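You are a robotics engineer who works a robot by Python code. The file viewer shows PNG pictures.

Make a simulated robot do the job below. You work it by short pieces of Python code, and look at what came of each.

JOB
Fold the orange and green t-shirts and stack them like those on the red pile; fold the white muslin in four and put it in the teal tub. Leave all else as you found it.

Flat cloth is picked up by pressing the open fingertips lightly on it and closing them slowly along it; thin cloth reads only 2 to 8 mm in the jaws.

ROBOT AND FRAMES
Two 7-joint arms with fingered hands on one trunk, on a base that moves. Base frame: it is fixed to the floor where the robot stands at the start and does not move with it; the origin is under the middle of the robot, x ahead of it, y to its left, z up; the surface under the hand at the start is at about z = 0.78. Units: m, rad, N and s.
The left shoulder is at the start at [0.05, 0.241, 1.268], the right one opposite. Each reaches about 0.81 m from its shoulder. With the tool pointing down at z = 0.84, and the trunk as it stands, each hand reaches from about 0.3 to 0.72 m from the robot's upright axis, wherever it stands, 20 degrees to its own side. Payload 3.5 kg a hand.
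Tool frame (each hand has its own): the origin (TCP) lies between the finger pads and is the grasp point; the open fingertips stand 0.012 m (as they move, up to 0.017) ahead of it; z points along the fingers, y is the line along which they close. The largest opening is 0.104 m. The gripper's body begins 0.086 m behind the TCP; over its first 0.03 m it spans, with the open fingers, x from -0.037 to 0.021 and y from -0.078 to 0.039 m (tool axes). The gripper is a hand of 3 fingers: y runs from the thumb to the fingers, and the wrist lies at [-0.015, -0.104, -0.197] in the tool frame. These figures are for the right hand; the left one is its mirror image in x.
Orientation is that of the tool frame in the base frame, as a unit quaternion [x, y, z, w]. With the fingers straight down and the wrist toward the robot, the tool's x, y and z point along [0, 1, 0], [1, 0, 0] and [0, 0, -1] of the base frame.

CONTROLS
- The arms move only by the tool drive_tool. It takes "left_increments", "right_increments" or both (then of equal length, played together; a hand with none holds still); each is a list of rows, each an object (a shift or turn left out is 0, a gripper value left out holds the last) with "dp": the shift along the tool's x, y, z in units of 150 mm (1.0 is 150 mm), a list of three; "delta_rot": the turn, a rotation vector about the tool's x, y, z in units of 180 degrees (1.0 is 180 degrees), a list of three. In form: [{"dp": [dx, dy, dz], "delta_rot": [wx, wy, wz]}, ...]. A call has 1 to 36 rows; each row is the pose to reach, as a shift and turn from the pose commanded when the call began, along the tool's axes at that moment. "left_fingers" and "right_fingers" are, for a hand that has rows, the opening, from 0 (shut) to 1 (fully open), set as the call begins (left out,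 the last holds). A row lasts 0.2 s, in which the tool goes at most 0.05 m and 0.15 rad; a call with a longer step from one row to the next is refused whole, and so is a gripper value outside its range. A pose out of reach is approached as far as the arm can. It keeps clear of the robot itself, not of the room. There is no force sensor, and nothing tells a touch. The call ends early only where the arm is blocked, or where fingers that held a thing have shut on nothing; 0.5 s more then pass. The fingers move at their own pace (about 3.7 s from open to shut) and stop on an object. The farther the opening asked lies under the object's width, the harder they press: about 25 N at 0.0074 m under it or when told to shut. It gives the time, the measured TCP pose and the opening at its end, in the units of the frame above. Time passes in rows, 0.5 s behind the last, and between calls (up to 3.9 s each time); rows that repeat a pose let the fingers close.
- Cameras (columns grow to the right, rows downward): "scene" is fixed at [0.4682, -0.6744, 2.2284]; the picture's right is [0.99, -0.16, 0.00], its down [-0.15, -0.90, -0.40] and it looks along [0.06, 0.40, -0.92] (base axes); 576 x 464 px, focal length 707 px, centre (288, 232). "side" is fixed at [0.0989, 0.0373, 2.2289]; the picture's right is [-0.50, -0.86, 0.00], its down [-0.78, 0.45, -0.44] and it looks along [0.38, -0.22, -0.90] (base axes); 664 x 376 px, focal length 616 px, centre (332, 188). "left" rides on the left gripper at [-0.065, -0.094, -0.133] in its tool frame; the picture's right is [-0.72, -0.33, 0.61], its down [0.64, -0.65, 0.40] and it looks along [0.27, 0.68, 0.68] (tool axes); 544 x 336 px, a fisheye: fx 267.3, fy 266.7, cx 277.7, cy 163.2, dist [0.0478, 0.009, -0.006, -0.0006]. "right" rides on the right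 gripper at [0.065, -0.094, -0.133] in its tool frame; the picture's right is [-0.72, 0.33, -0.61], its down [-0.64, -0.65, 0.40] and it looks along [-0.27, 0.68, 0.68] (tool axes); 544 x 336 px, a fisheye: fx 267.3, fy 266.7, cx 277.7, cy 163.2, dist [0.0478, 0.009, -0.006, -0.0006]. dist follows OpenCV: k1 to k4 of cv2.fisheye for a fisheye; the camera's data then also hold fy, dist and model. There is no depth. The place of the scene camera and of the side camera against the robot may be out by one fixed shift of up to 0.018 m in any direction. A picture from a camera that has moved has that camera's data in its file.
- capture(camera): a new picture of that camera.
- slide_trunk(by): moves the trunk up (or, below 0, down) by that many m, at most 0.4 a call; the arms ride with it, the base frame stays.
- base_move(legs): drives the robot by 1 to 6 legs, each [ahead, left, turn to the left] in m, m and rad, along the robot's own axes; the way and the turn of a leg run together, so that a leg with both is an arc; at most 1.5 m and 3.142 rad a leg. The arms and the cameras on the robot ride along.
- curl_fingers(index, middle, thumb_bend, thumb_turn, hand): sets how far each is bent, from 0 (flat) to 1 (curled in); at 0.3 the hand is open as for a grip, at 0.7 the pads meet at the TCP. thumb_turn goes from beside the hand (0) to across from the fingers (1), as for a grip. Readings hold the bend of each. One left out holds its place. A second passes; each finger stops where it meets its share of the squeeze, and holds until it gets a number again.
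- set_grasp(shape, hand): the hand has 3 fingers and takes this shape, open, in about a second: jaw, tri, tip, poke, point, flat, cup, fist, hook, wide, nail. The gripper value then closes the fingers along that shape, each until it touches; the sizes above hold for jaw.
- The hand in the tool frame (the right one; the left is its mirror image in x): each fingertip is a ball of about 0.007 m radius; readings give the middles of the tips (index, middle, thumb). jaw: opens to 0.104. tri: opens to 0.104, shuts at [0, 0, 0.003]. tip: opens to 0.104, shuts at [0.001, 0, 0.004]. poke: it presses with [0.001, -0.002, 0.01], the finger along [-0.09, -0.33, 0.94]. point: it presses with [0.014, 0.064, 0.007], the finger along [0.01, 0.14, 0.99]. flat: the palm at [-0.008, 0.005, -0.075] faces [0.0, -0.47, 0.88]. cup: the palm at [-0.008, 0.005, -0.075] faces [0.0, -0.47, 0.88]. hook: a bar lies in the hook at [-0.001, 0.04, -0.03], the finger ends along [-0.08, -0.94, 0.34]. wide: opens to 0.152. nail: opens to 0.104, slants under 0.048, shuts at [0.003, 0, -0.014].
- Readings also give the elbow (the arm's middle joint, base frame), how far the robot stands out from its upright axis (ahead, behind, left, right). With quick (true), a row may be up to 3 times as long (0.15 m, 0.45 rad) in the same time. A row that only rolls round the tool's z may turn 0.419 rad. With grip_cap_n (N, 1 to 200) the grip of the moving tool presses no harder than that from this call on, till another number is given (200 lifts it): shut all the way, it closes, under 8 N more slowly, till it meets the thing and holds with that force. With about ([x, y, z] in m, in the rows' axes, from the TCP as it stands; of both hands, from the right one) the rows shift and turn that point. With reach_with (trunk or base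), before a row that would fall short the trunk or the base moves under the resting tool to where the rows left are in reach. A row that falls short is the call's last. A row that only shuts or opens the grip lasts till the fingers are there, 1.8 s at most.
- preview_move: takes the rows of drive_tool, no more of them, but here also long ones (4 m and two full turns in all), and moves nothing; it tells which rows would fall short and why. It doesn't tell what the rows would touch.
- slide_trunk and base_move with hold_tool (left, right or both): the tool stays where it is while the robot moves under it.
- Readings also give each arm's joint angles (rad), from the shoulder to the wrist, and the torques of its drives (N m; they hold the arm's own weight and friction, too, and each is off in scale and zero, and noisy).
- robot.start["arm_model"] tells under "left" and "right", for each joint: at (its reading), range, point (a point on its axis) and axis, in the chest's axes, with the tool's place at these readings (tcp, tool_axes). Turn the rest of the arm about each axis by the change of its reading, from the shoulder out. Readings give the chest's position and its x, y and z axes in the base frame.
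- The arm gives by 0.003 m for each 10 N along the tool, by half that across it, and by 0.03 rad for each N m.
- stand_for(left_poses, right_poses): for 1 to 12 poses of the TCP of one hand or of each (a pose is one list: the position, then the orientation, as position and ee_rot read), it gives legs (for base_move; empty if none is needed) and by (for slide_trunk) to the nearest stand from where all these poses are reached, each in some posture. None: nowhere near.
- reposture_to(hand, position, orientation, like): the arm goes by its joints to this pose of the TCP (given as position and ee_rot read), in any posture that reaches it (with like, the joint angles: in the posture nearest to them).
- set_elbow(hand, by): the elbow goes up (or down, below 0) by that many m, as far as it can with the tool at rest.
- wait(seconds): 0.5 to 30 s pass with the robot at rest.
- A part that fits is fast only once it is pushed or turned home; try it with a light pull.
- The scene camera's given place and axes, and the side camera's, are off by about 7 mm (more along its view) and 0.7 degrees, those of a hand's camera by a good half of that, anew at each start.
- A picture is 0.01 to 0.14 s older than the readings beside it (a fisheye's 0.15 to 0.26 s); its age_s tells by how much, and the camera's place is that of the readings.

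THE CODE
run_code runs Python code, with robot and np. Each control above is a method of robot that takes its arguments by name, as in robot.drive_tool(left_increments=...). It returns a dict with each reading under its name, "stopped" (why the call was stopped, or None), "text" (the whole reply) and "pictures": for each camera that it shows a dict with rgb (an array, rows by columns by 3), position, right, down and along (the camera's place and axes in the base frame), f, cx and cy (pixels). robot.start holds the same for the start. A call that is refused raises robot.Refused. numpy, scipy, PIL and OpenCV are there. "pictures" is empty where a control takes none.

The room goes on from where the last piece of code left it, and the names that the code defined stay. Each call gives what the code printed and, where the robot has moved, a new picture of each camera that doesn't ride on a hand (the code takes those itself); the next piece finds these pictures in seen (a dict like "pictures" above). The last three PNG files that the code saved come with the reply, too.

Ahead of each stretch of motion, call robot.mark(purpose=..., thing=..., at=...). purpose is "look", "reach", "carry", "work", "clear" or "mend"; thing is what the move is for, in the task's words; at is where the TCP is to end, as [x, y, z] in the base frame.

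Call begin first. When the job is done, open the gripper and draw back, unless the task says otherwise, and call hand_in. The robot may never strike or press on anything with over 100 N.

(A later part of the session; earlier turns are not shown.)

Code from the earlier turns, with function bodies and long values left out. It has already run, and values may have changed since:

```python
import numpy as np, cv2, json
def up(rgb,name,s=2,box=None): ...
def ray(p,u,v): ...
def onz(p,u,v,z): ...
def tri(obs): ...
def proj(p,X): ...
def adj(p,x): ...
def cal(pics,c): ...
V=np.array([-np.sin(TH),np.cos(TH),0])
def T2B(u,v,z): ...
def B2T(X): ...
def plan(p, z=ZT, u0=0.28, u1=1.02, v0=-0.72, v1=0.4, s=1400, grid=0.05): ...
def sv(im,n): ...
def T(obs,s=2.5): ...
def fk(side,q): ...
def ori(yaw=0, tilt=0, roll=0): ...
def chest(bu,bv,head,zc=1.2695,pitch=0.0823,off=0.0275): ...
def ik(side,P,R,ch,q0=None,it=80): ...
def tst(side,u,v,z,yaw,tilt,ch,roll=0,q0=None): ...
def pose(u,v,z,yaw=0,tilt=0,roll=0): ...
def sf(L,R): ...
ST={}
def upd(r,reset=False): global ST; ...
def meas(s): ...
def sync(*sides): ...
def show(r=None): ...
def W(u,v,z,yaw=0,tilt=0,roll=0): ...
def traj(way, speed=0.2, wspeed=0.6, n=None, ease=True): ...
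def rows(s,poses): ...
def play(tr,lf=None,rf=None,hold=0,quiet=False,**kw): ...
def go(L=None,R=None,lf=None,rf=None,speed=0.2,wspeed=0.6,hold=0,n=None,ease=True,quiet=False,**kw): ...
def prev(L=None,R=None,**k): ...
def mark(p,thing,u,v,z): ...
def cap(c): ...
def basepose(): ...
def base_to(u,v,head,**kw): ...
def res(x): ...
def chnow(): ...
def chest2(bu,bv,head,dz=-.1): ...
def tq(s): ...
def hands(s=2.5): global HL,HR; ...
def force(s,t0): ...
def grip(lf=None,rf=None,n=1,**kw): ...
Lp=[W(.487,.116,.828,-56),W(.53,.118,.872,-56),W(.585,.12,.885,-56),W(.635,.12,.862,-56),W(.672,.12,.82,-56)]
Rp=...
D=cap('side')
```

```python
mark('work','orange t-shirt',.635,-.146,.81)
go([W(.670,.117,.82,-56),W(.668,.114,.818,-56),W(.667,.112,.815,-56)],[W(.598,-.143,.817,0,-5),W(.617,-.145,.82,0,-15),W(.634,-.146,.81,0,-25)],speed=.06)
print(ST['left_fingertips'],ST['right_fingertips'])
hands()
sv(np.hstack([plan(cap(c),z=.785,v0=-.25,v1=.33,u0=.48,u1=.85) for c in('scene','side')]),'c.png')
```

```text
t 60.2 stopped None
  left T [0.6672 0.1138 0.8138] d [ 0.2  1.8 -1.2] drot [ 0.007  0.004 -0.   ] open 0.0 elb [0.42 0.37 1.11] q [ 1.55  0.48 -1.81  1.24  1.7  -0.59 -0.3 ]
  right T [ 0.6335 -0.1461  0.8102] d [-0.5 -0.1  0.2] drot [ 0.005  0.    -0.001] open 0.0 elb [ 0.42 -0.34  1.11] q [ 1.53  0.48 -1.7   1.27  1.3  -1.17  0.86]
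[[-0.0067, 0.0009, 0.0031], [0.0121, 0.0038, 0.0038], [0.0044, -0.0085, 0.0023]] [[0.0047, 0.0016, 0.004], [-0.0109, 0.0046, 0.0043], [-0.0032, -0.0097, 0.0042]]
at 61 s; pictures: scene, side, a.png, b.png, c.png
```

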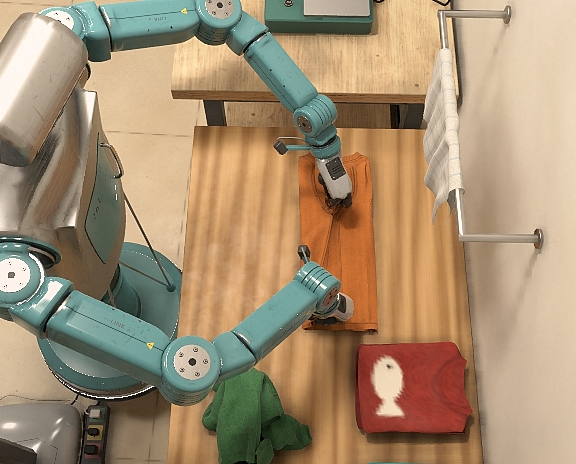

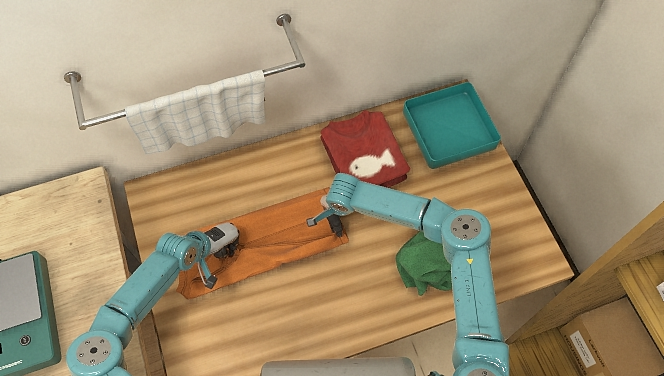

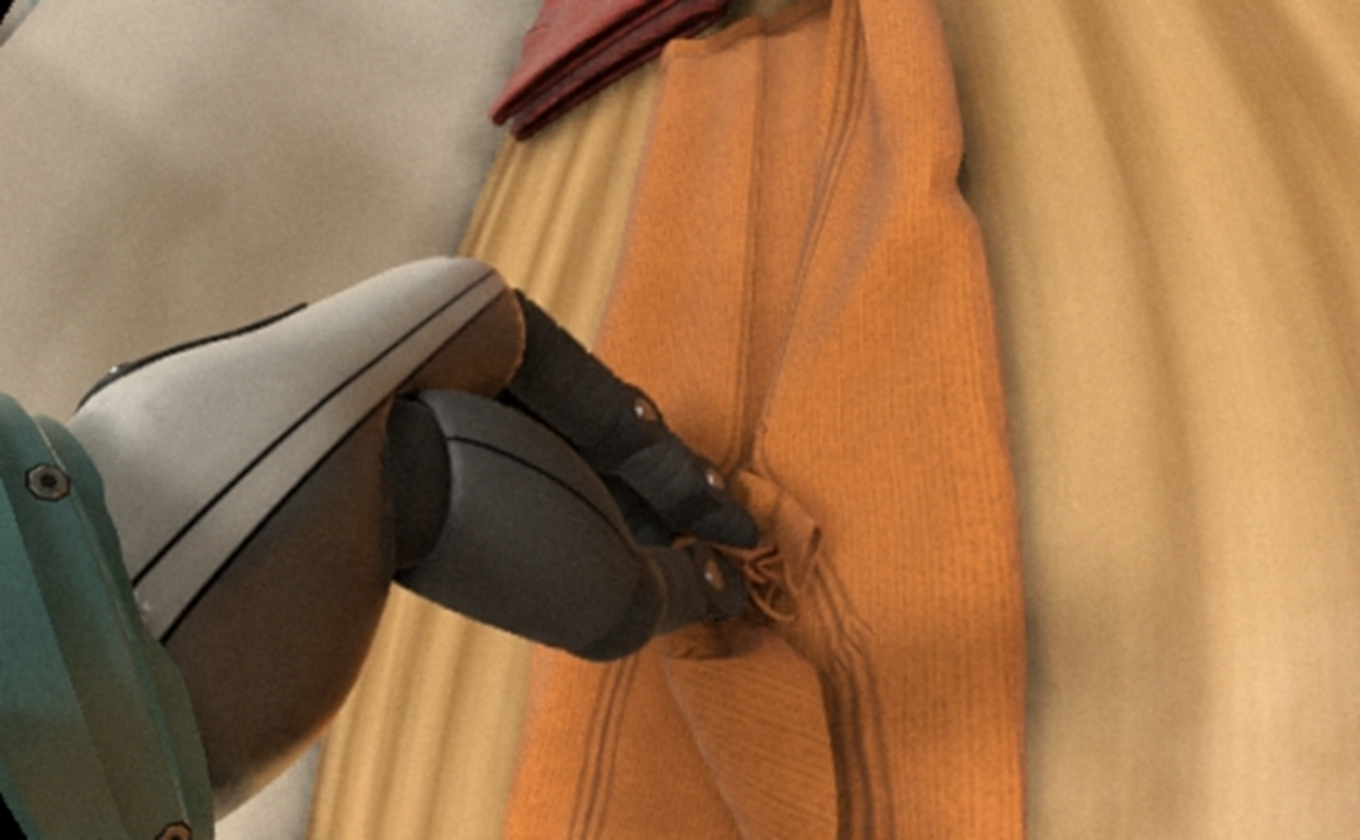

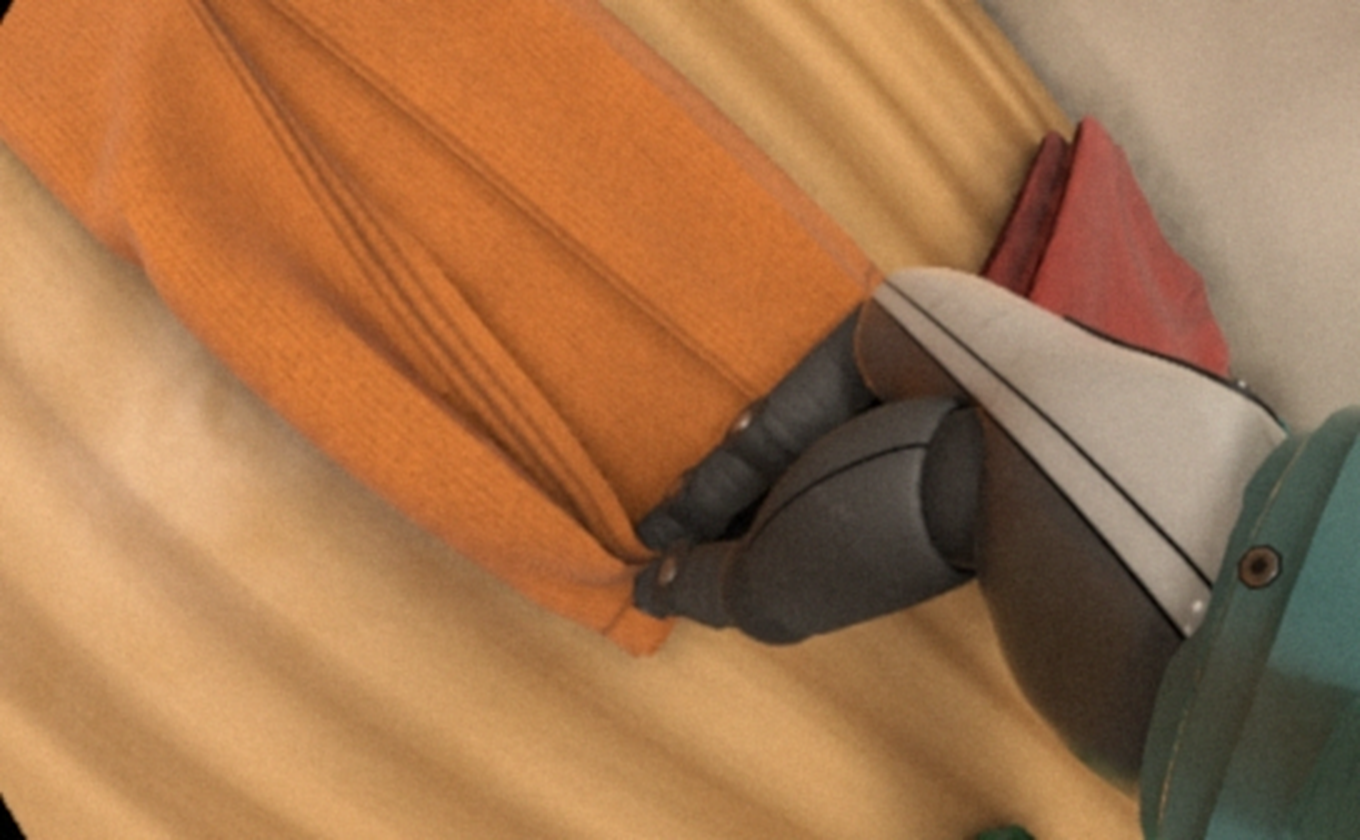

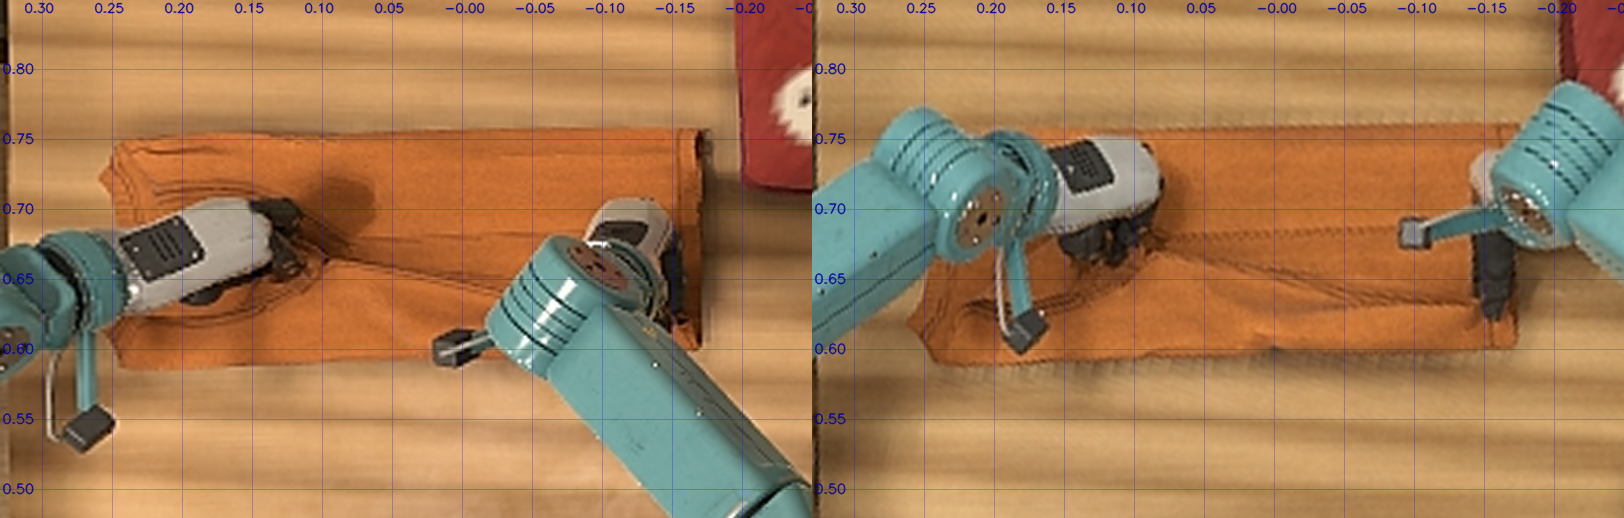

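```python
mark('clear','orange t-shirt',.67,.112,.88)
go([W(.669,.112,.817,-56),W(.672,.112,.824,-56),W(.672,.112,.885,-60)],[W(.638,-.146,.811,0,-25),W(.642,-.146,.818,0,-25),W(.635,-.155,.885,25,-10)],lf=.36,rf=.36,speed=[.007,.014,.12])
hands()
S=cap('scene')
up((255*(S['rgb']/255.)**.7).astype(np.uint8),'c.png',7,(0,350,180,464))
```

```text
t 64.3 stopped None
  left T [0.6718 0.1135 0.8836] d [-0.2  1.5 -1.4] drot [ 0.009 -0.003 -0.003] open 0.0378 elb [0.42 0.38 1.14] q [ 1.66  0.51 -1.74  1.28  1.8  -0.75 -0.38]
  right T [ 0.6343 -0.1558  0.8853] d [-0.7 -0.8  0.3] drot [ 0.    -0.003  0.004] open 0.0364 elb [ 0.39 -0.4   1.14] q [ 1.64  0.72 -1.66  1.63  1.24 -1.01  0.57]
at 64 s; pictures: scene, side, a.png, b.png, c.png
```

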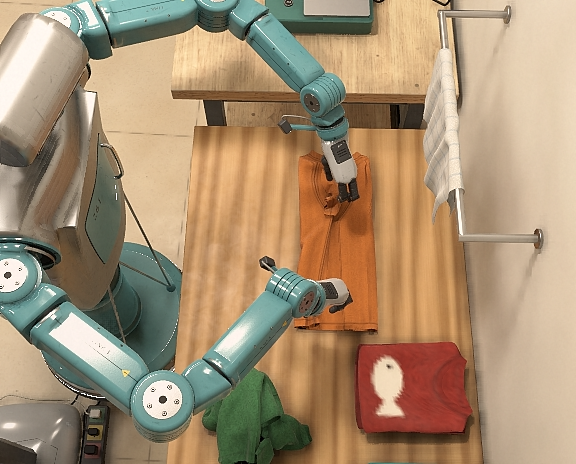

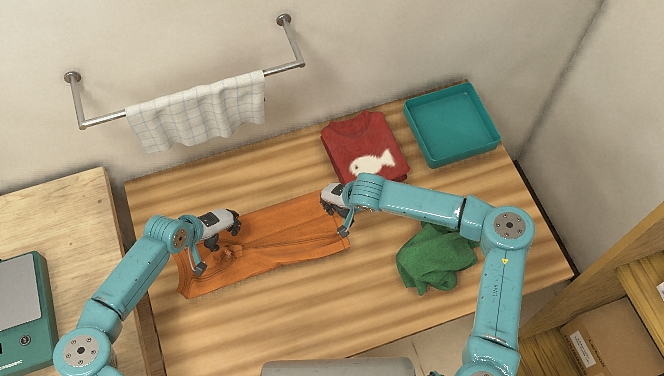

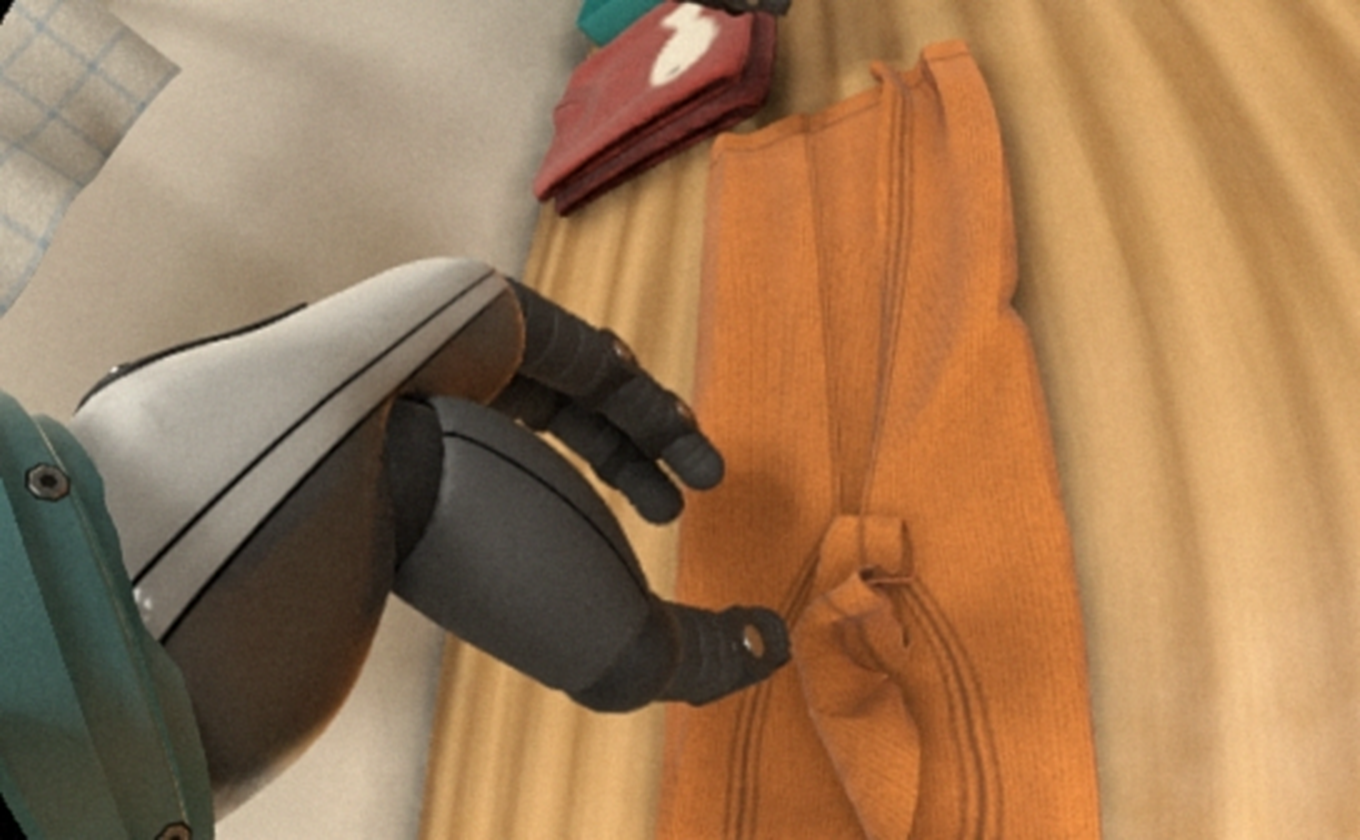

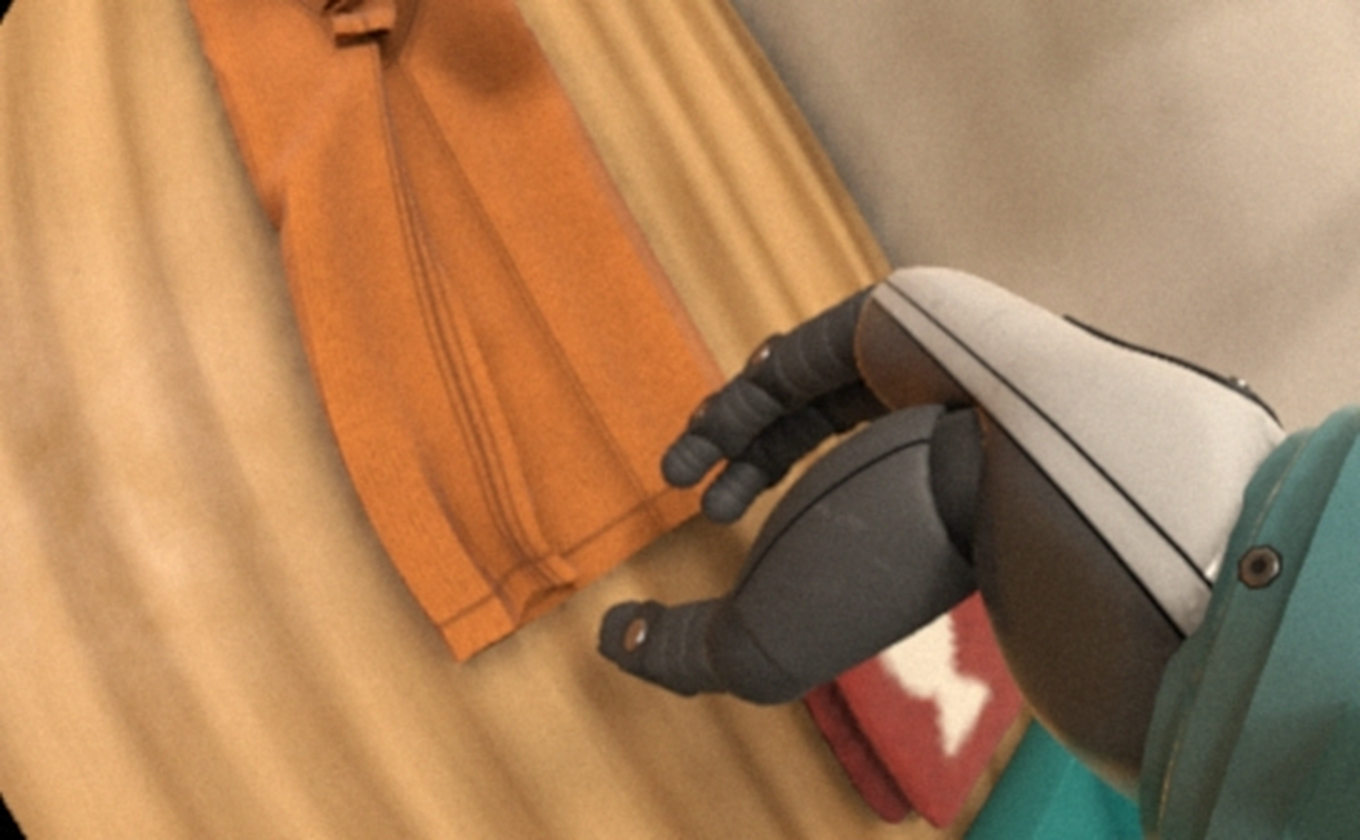

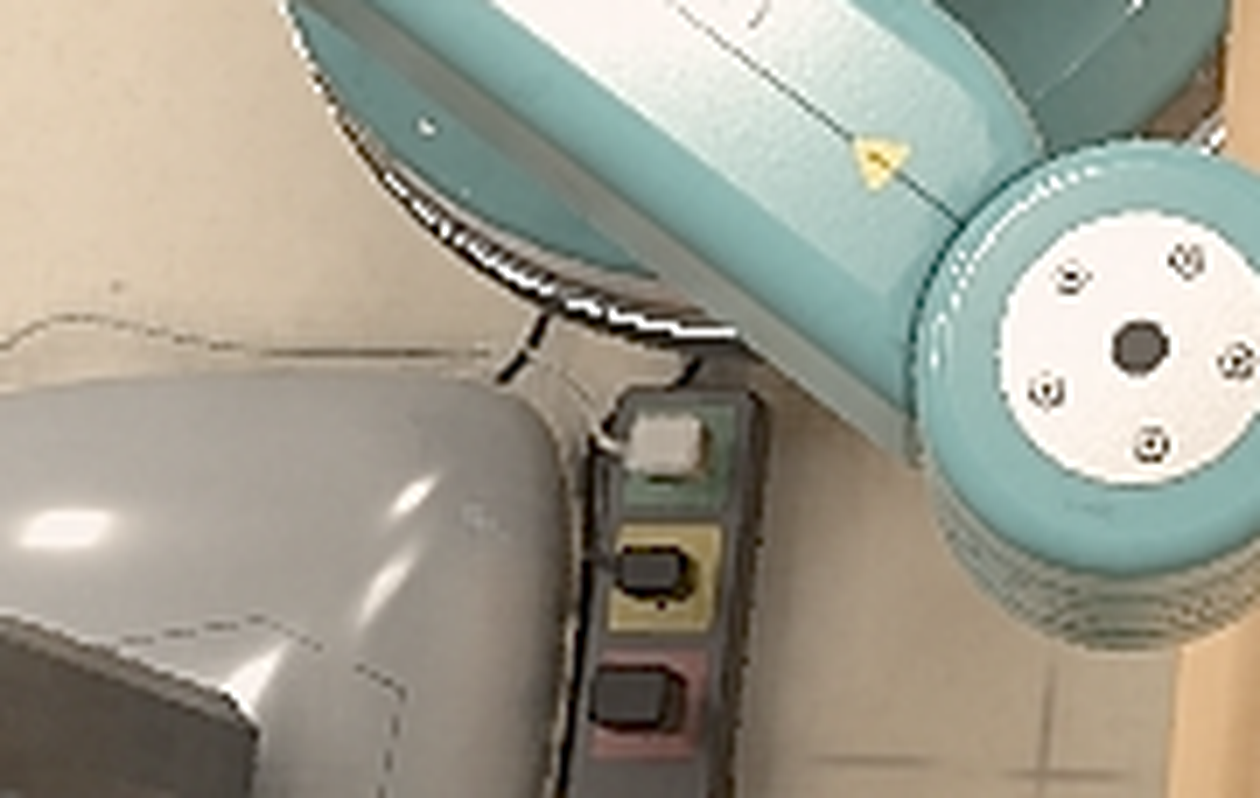

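```python
D=cap('side');S=cap('scene')
sv(np.hstack([plan(c,z=.787,v0=-.25,v1=.33,u0=.53,u1=.82) for c in(S,D)]),'c.png')
sv(np.hstack([plan(c,z=.80,v0=.04,v1=.26,u0=.57,u1=.78,s=2400,grid=.02) for c in(HL,D,S)]),'b.png')
up(HL['rgb'],'a.png',6,(260,180,440,336))
```

```text
at 64 s; pictures: c.png, b.png, a.png
```

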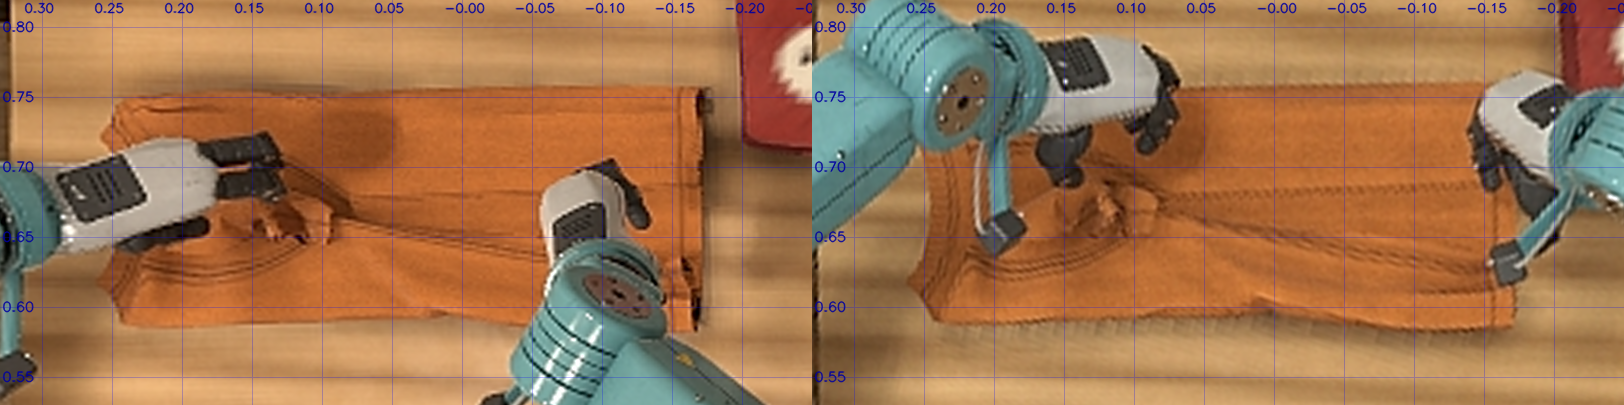

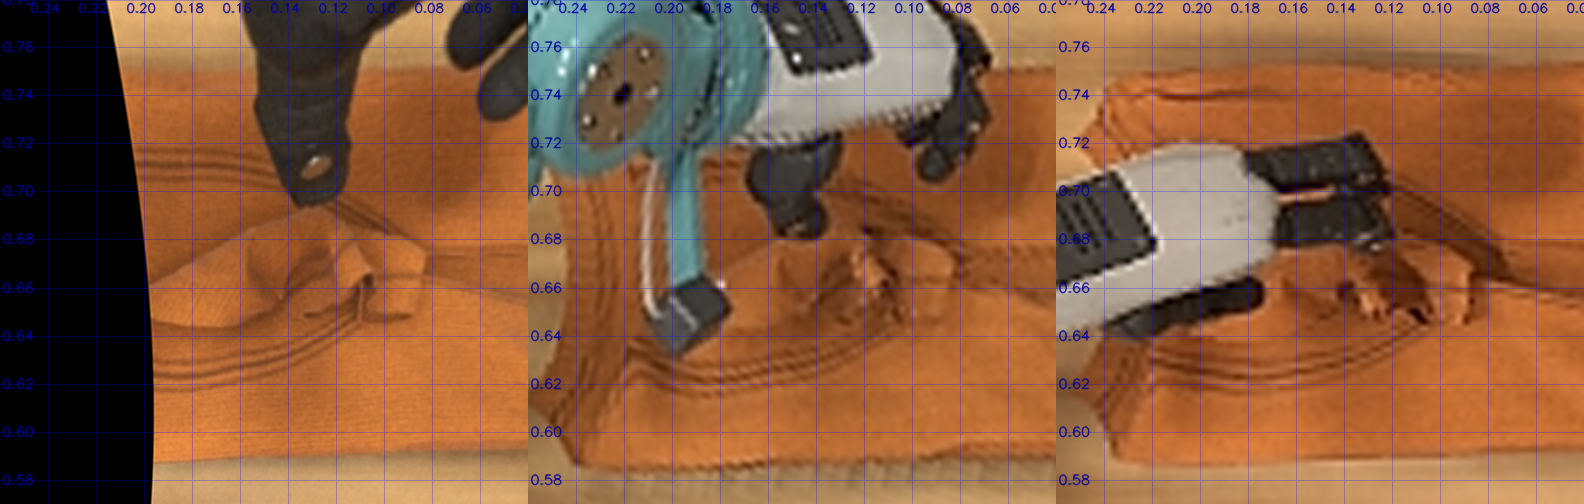

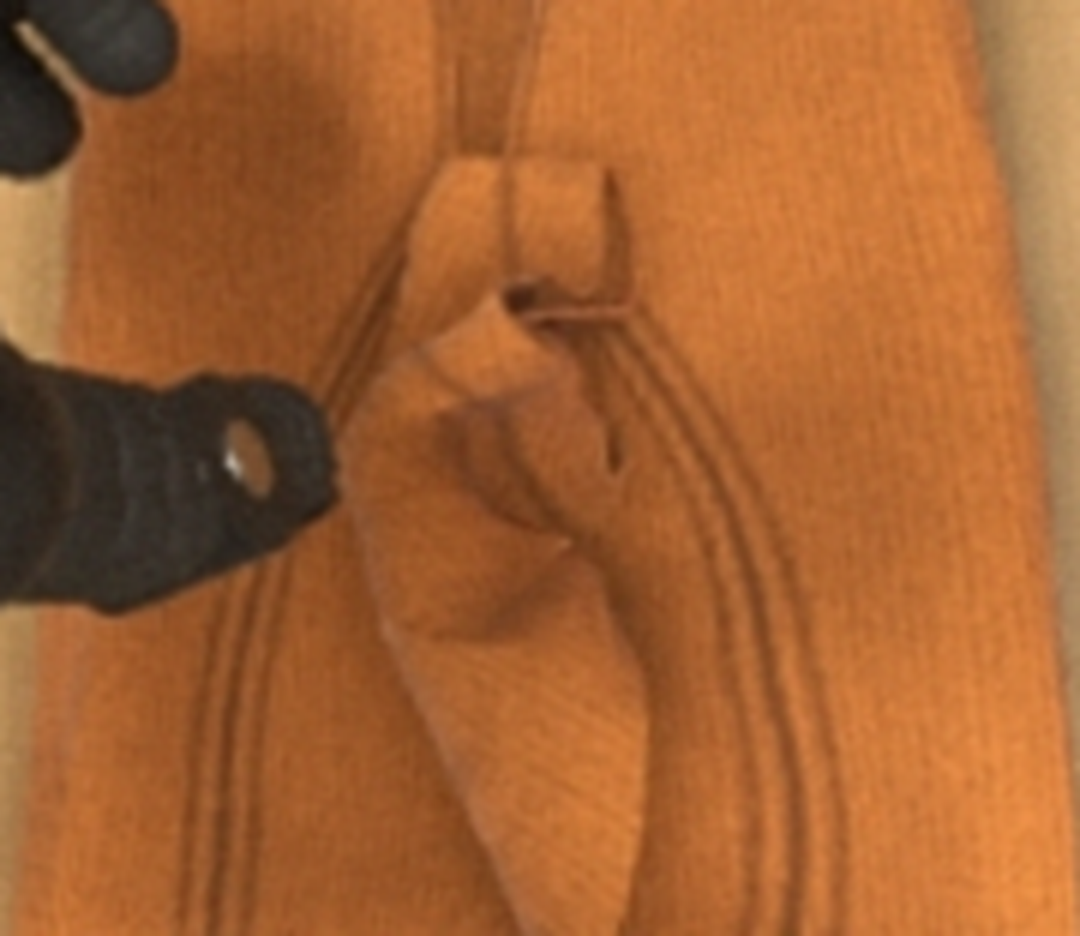

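```python
def onv(p,u,v,vv):
    o,d=ray(p,u,v);t=(vv-o@V)/(d@V);return B2T(o+t*d)
im=S['rgb'].copy()
im=cv2.resize(im[40:400,0:220],None,fx=3.5,fy=3.5,interpolation=cv2.INTER_CUBIC)
bu,bv,_=basepose()
for z in (.7,.78,.86,.94,1.02,1.1):
    for r_,col in((.10,(255,0,0)),(.15,(0,0,255))):
        a=np.radians(np.linspace(-60,60,15));q=proj(S,[T2B(bu+r_*np.cos(t),bv+r_*np.sin(t),z) for t in a])
        q=((q-[0,40]+.5)*3.5).astype(np.int32);cv2.polylines(im,[q],False,col,1);cv2.putText(im,'%.2f'%z,tuple(map(int,q[7])),0,.4,col,1)
sv(im,'a.png')
print(onv(S,122,178,bv),onv(S,124,215,bv))
import itertools
def feas(side,poses,ch,q0):
    q=q0;worst=0;mx=9
    for a in poses:
        q,e,pts=ik(side,T2B(*a[:3]),ori(*a[3:]),ch,q);worst=max(worst,e);mx=min(mx,q[3])
    return round(worst,3),round(mx,2)
qL=ST['left_joint angles'];qR=ST['right_joint angles']
for b in [(.17,0,0),(.19,0,0),(.19,-.03,-10),(.19,-.03,-20),(.2,-.05,-25),(.2,-.08,-20)]:
    c2=chest2(*b)
    print(b,'s3',feas('left',[(.735,-.142,.79,-90,0),(.735,.03,.96,-90,0),(.735,.21,.81,-90,10)],c2,qL),feas('right',[(.607,-.142,.79,90,0),(.607,.03,.96,90,0),(.607,.21,.81,80,-20)],c2,qR),
      's4',feas('left',[(.735,.04,.79,-90,0),(.735,0,1.05,-80,0)],c2,qL),[feas('right',[(.607,.04,.79,y,0),(.607,0,1.05,y+10,10)],c2,qR) for y in(-45,-70)],
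      'pile',feas('left',[(.90,-.23,1.05,-20,30),(.73,-.23,.84,-20,30)],c2,qL),[feas('right',[(.90,-.355,1.05,y,30),(.73,-.355,.84,y,30)],c2,qR) for y in(40,20)])
```

```text
[0.2664 0.018  1.089 ] [0.236  0.018  0.9294]
(0.17, 0, 0) s3 (np.float64(0.045), np.float64(0.4)) (np.float64(0.088), np.float64(0.64)) s4 (np.float64(0.0), np.float64(0.94)) [(np.float64(0.0), np.float64(1.43)), (np.float64(0.0), np.float64(1.15))] pile (np.float64(0.236), np.float64(0.33)) [(np.float64(0.0), np.float64(0.54)), (np.float64(0.0), np.float64(1.15))]
(0.19, 0, 0) s3 (np.float64(0.005), np.float64(0.24)) (np.float64(0.06), np.float64(0.77)) s4 (np.float64(0.0), np.float64(1.1)) [(np.float64(0.0), np.float64(1.5)), (np.float64(0.0), np.float64(1.24))] pile (np.float64(1.416), np.float64(0.05)) [(np.float64(0.0), np.float64(0.8)), (np.float64(0.0), np.float64(1.28))]
(0.19, -0.03, -10) s3 (np.float64(0.0), np.float64(1.05)) (np.float64(0.208), np.float64(0.49)) s4 (np.float64(0.0), np.float64(1.4)) [(np.float64(0.029), np.float64(1.16)), (np.float64(0.122), np.float64(0.87))] pile (np.float64(0.0), np.float64(0.94)) [(np.float64(0.0), np.float64(0.41)), (np.float64(0.0), np.float64(1.08))]
(0.19, -0.03, -20) s3 (np.float64(0.0), np.float64(1.34)) (np.float64(0.362), np.float64(0.64)) s4 (np.float64(0.0), np.float64(1.61)) [(np.float64(0.143), np.float64(1.03)), (np.float64(0.227), np.float64(0.8))] pile (np.float64(0.0), np.float64(1.28)) [(np.float64(0.043), np.float64(0.35)), (np.float64(0.0), np.float64(0.64))]
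(0.2, -0.05, -25) s3 (np.float64(0.0), np.float64(1.46)) (np.float64(0.408), np.float64(0.63)) s4 (np.float64(0.0), np.float64(1.73)) [(np.float64(0.22), np.float64(0.99)), (np.float64(0.289), np.float64(0.79))] pile (np.float64(0.0), np.float64(1.54)) [(np.float64(0.05), np.float64(0.35)), (np.float64(0.0), np.float64(0.52))]
(0.2, -0.08, -20) s3 (np.float64(0.0), np.float64(1.34)) (np.float64(0.429), np.float64(0.61)) s4 (np.float64(0.0), np.float64(1.65)) [(np.float64(0.235), np.float64(0.93)), (np.float64(0.302), np.float64(0.72))] pile (np.float64(0.0), np.float64(1.51)) [(np.float64(0.017), np.float64(0.35)), (np.float64(0.0), np.float64(0.9))]
at 64 s; pictures: a.png
```

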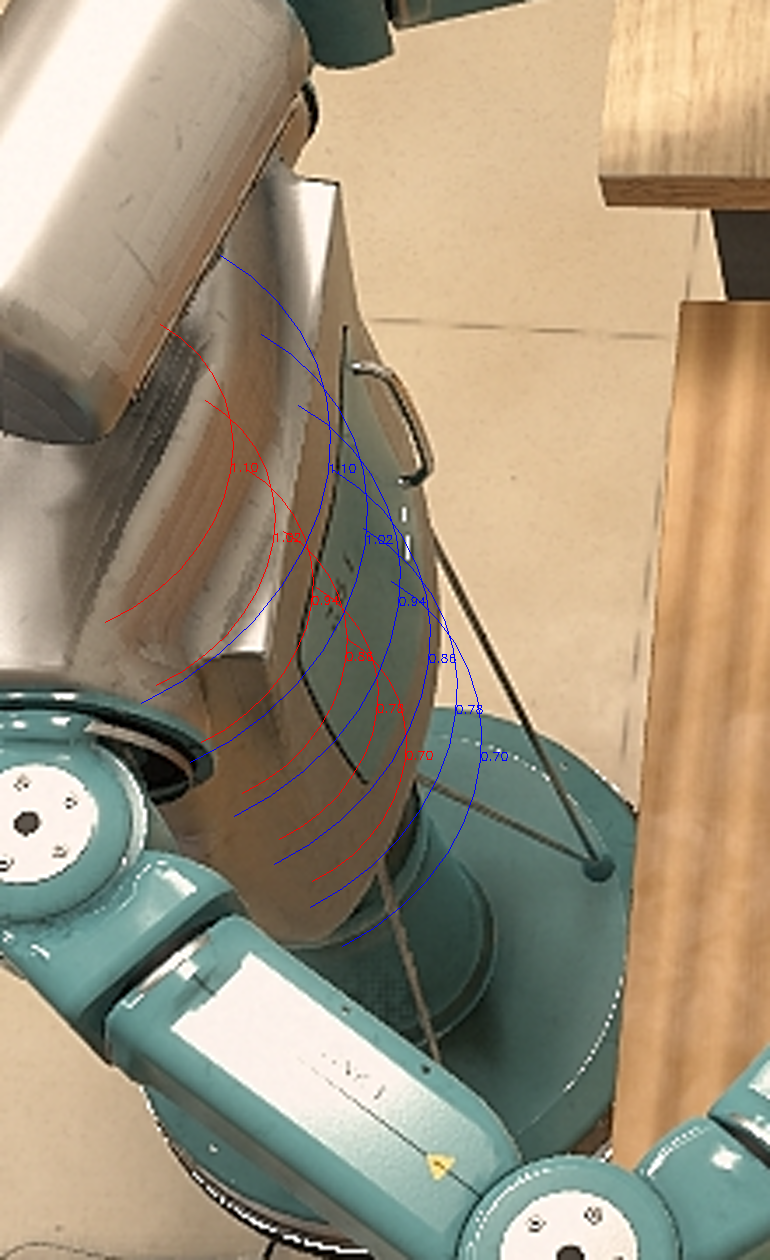

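```python
def feas(side,poses,ch,q0):
    q=q0;out=[]
    for a in poses:
        best=None
        for s0 in (q,[1.2,.1,-1.2,.9,1.4,-1,-.8],[1.2,.4,-1.3,1.4,.6,-1.2,1.0]):
            r_=ik(side,T2B(*a[:3]),ori(*a[3:]),ch,s0,it=150)
            if best is None or r_[1]<best[1]: best=r_
            if best[1]<1e-3: break
        q,e,pts=best;out.append('%.3f/%.2f/%.2f'%(e,q[1],q[3]))
    return ' '.join(out)
for b in [(.19,0,0),(.19,0,-3),(.19,0.02,-3),(.19,-.02,0),(.19,-.02,3),(.19,.03,-8)]:
    c2=chest2(*b)
    print(b,'L',feas('left',[(.735,-.142,.79,-90,0),(.735,-.142,.79,-70,0),(.735,.21,.81,-90,10)],c2,qL),'R',feas('right',[(.607,.21,.81,90,0),(.607,.21,.81,75,0),(.607,.21,.81,90,-10)],c2,qR))
```

```text
(0.19, 0, 0) L 0.007/-0.38/0.24 0.000/-0.15/0.80 0.000/0.66/1.08 R 0.000/-0.19/1.13 0.000/-0.16/1.26 0.000/-0.32/0.96
(0.19, 0, -3) L 0.000/-0.18/0.56 0.000/-0.04/0.93 0.000/0.80/1.16 R 0.000/-0.27/1.04 0.000/-0.23/1.19 0.023/-0.38/0.85
(0.19, 0.02, -3) L 0.001/-0.35/0.30 0.000/-0.13/0.82 0.000/0.74/1.19 R 0.000/-0.19/1.14 0.000/-0.16/1.28 0.000/-0.32/0.98
(0.19, -0.02, 0) L 0.000/-0.23/0.50 0.000/-0.06/0.91 0.000/0.72/1.04 R 0.000/-0.27/1.02 0.000/-0.23/1.16 0.026/-0.38/0.82
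(0.19, -0.02, 3) L 0.050/-0.36/0.34 0.000/-0.18/0.77 0.000/0.58/0.95 R 0.000/-0.19/1.11 0.000/-0.16/1.24 0.000/-0.32/0.93
(0.19, 0.03, -8) L 0.000/-0.10/0.65 0.000/0.01/0.97 0.000/0.93/1.32 R 0.000/-0.29/1.05 0.000/-0.24/1.20 0.029/-0.38/0.88
at 64 s; pictures: none, as the robot has not moved
```

```python
mark('reach','orange t-shirt',.735,-.142,.86)
base_to(.187,.008,-4,hold_tool='both');show()
Lp=[W(.725,-.02,.89,-72),W(.733,-.142,.86,-82)];Rp=[W(.615,-.15,.88,55,-5),W(.608,-.142,.86,88)]
prev(Lp+[W(.733,-.142,.79,-82),W(.733,.03,.97,-86),W(.733,.21,.82,-90,10)],Rp+[W(.608,-.142,.79,88),W(.608,.03,.97,88),W(.608,.21,.82,85,-3)])
```

```text
base [ 0.187  0.011 -4.203] None
t 67.3 stopped None
  left T [0.6722 0.1143 0.8836] d [0. 0. 0.] drot [0. 0. 0.] open 0.0378 elb [0.51 0.45 1.16] q [ 1.76  0.89 -1.9   1.99  1.33 -0.65  0.21]
  right T [ 0.635  -0.1548  0.8844] d [0. 0. 0.] drot [0. 0. 0.] open 0.0364 elb [ 0.46 -0.45  1.14] q [ 1.62  0.8  -1.69  2.09  1.03 -1.12  0.91]
27 rows: every row is in reach
left fingertips at the last pose, as now bent (base frame): [[0.748, 0.05, 0.821], [0.765, 0.047, 0.821], [0.763, 0.101, 0.812]]
right fingertips at the last pose, as now bent (base frame): [[0.637, 0.124, 0.815], [0.653, 0.119, 0.815], [0.628, 0.071, 0.818]]
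at 67 s; pictures: scene, side
```

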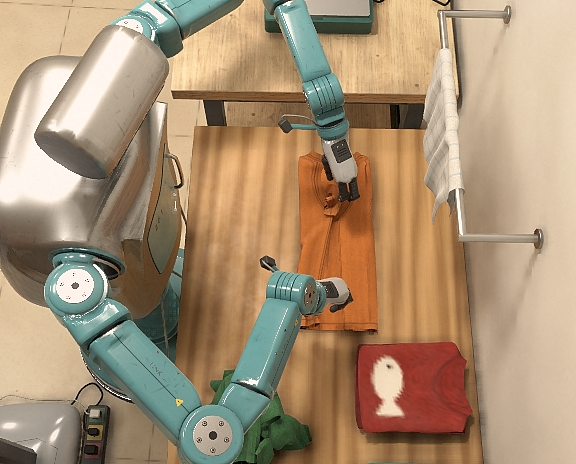

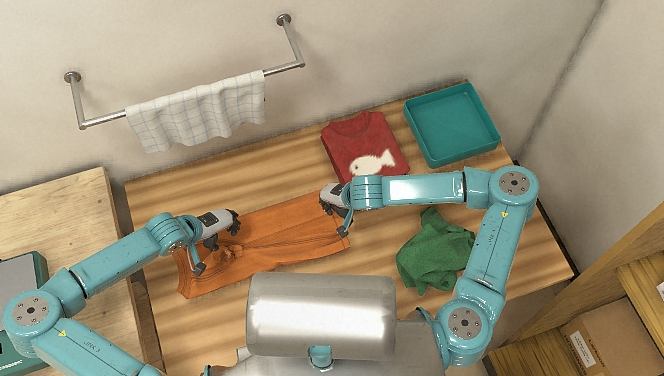

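```python
go(Lp,Rp,lf=.38,rf=.38,speed=.2)
hands()
sv(np.hstack([plan(c,z=.79,v0=-.22,v1=-.04,u0=.56,u1=.79,s=3500,grid=.02) for c in(HL,HR)]),'c.png')
```

```text
t 69.9 stopped None
  left T [ 0.7332 -0.1416  0.86  ] d [0.2 0.4 0. ] drot [-0.004  0.002 -0.001] open 0.0385 elb [0.57 0.19 1.11] q [ 1.55 -0.03 -1.67  0.94  1.8  -0.8  -0.53]
  right T [ 0.6079 -0.1417  0.8606] d [-0.1  0.3  0.6] drot [-0.     0.    -0.005] open 0.0382 elb [ 0.45 -0.46  1.12] q [ 1.52  0.85 -1.68  1.88  1.79 -0.84 -0.75]
at 70 s; pictures: scene, side, a.png, b.png, c.png
```

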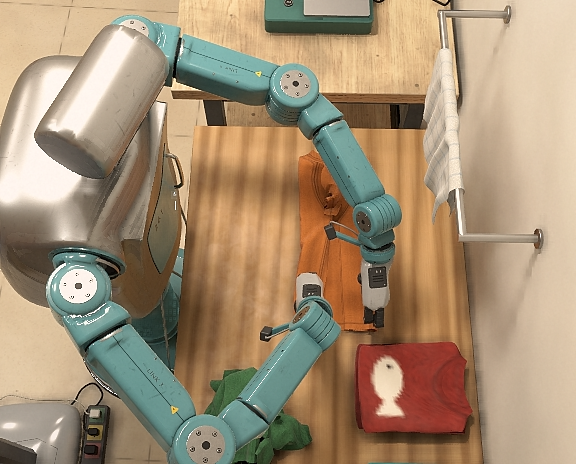

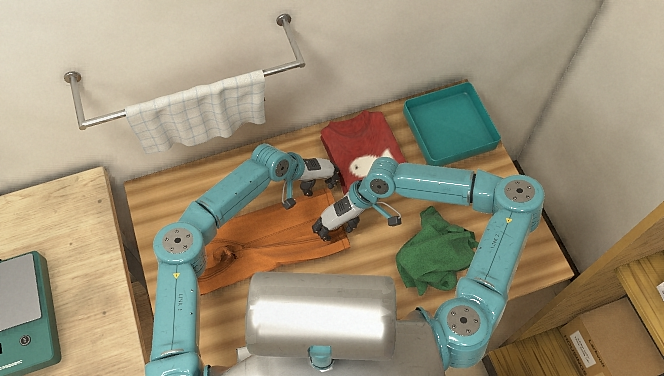

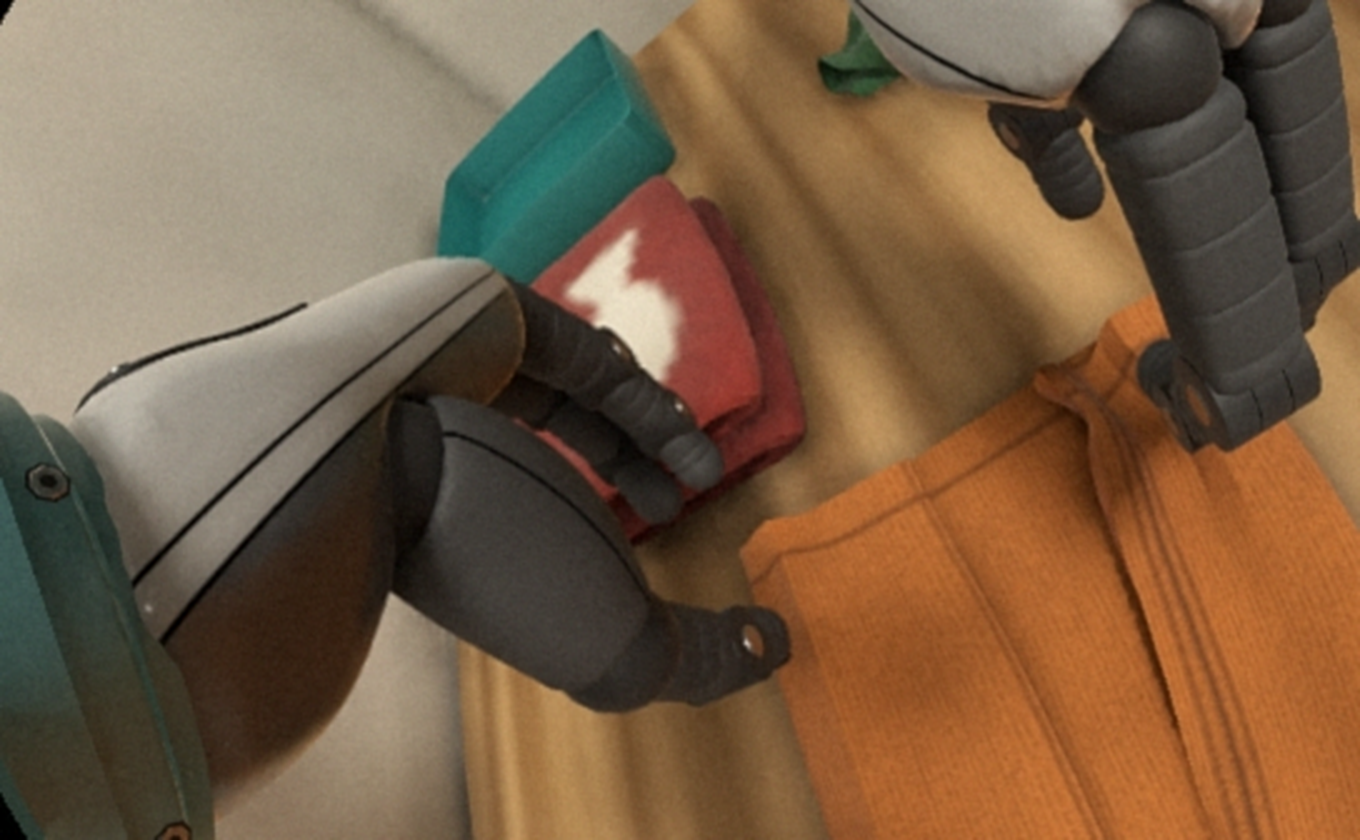

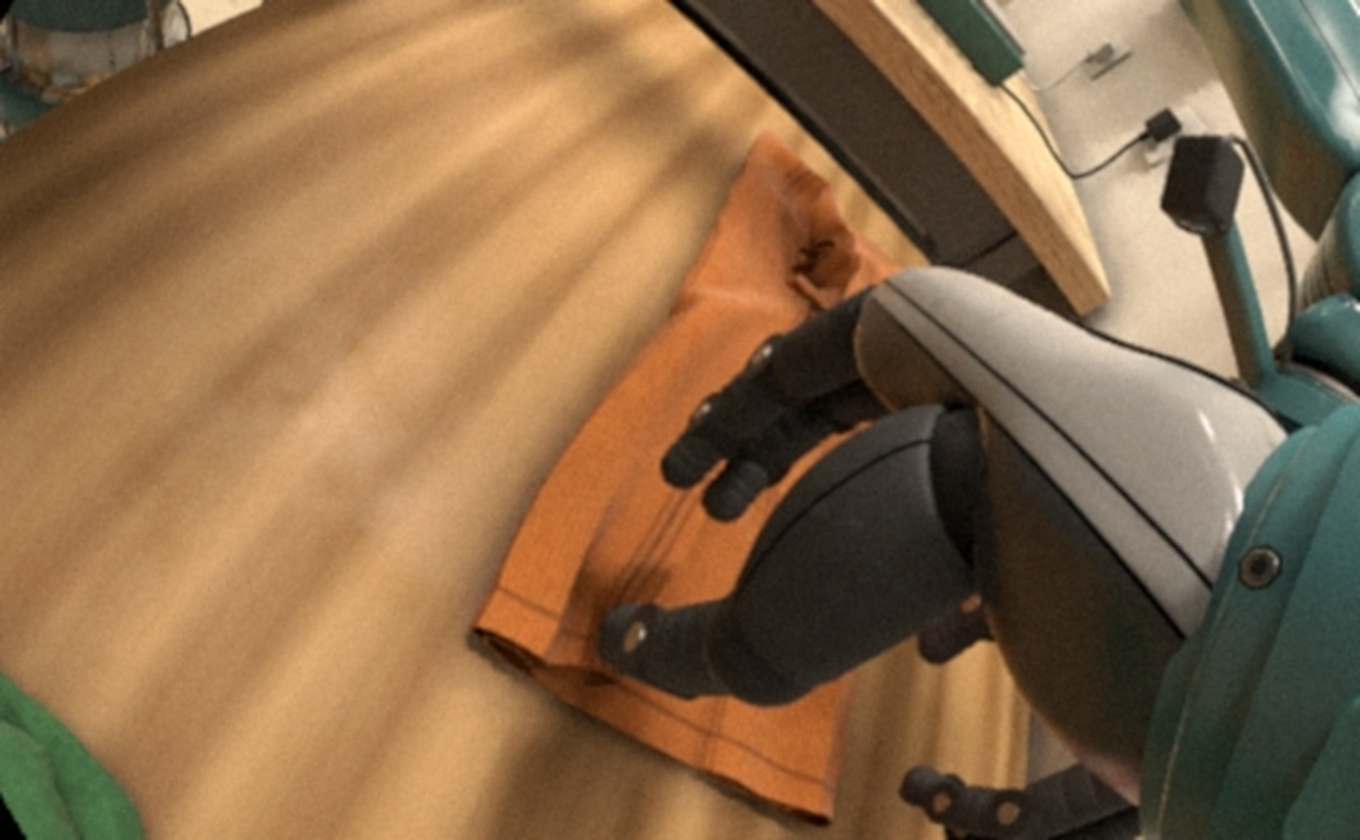

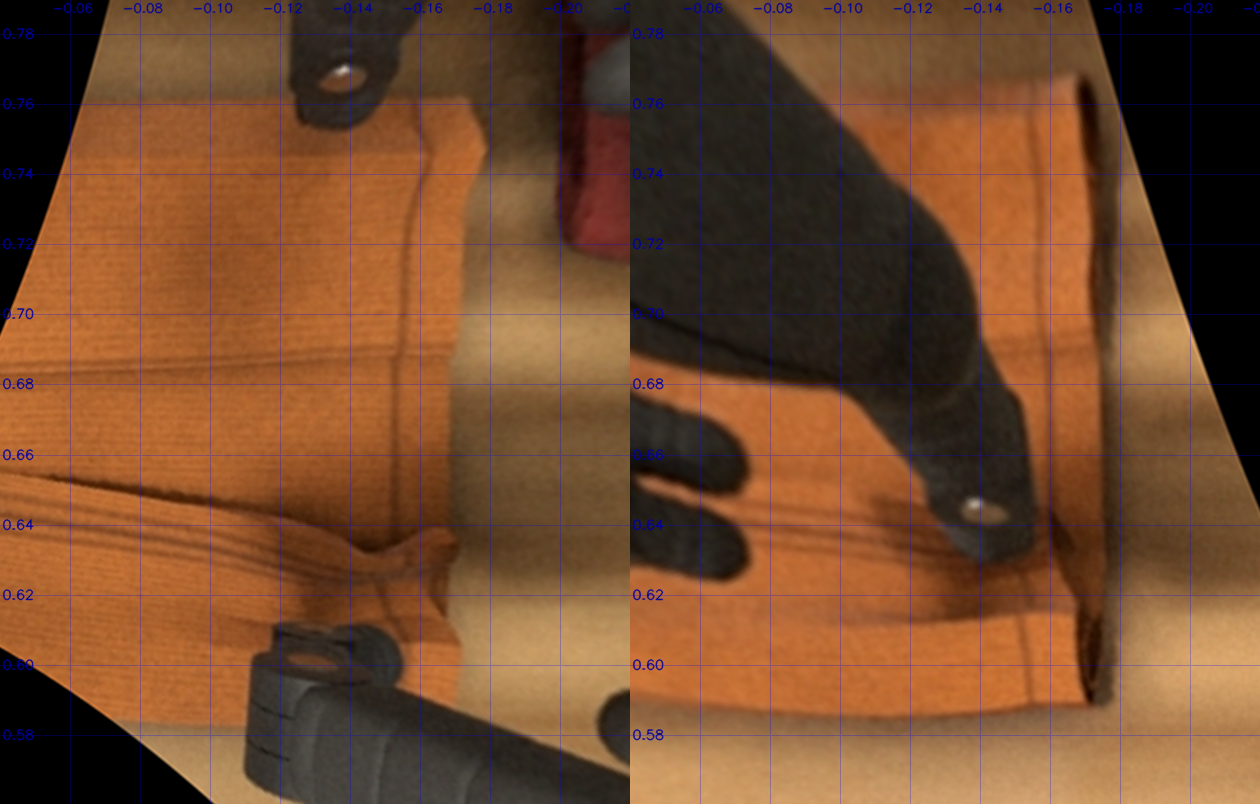

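```python
mark('reach','orange t-shirt',.736,-.138,.792)
go([W(.736,-.138,.815,-84),W(.736,-.138,.792,-84)],[W(.607,-.138,.815,88),W(.607,-.138,.792,88)],speed=[.12,.05])
grip(0,0,grip_cap_n=14)
print(ST['left_fingertips'],ST['right_fingertips'])
hands()
```

```text
t 71.6 stopped None
  left T [ 0.736  -0.1388  0.7952] d [ 0.  -0.8  3.2] drot [-0.008  0.004 -0.004] open 0.0392 elb [0.55 0.16 1.06] q [ 1.38 -0.11 -1.58  0.71  1.78 -0.8  -0.78]
  right T [ 0.607  -0.1368  0.7954] d [0.  1.2 3.4] drot [-0.002 -0.004 -0.003] open 0.0392 elb [ 0.45 -0.44  1.09] q [ 1.41  0.79 -1.73  1.78  1.74 -0.73 -0.83]
t 74.0 stopped None
  left T [ 0.736  -0.1393  0.7961] d [ 0.  -1.3  4.1] drot [-0.008  0.004 -0.004] open 0.0 elb [0.55 0.16 1.07] q [ 1.39 -0.11 -1.58  0.71  1.77 -0.8  -0.77]
  right T [ 0.6078 -0.1367  0.7958] d [0.8 1.3 3.8] drot [-0.003 -0.006 -0.003] open 0.0 elb [ 0.45 -0.44  1.09] q [ 1.41  0.79 -1.73  1.78  1.74 -0.73 -0.83]
[[-0.0068, 0.0029, 0.004], [0.0105, 0.0043, 0.0041], [0.0008, -0.0131, 0.0035]] [[0.0067, 0.0038, 0.004], [-0.0111, 0.0046, 0.0036], [-0.0004, -0.0145, 0.003]]
at 74 s; pictures: scene, side, a.png, b.png
```

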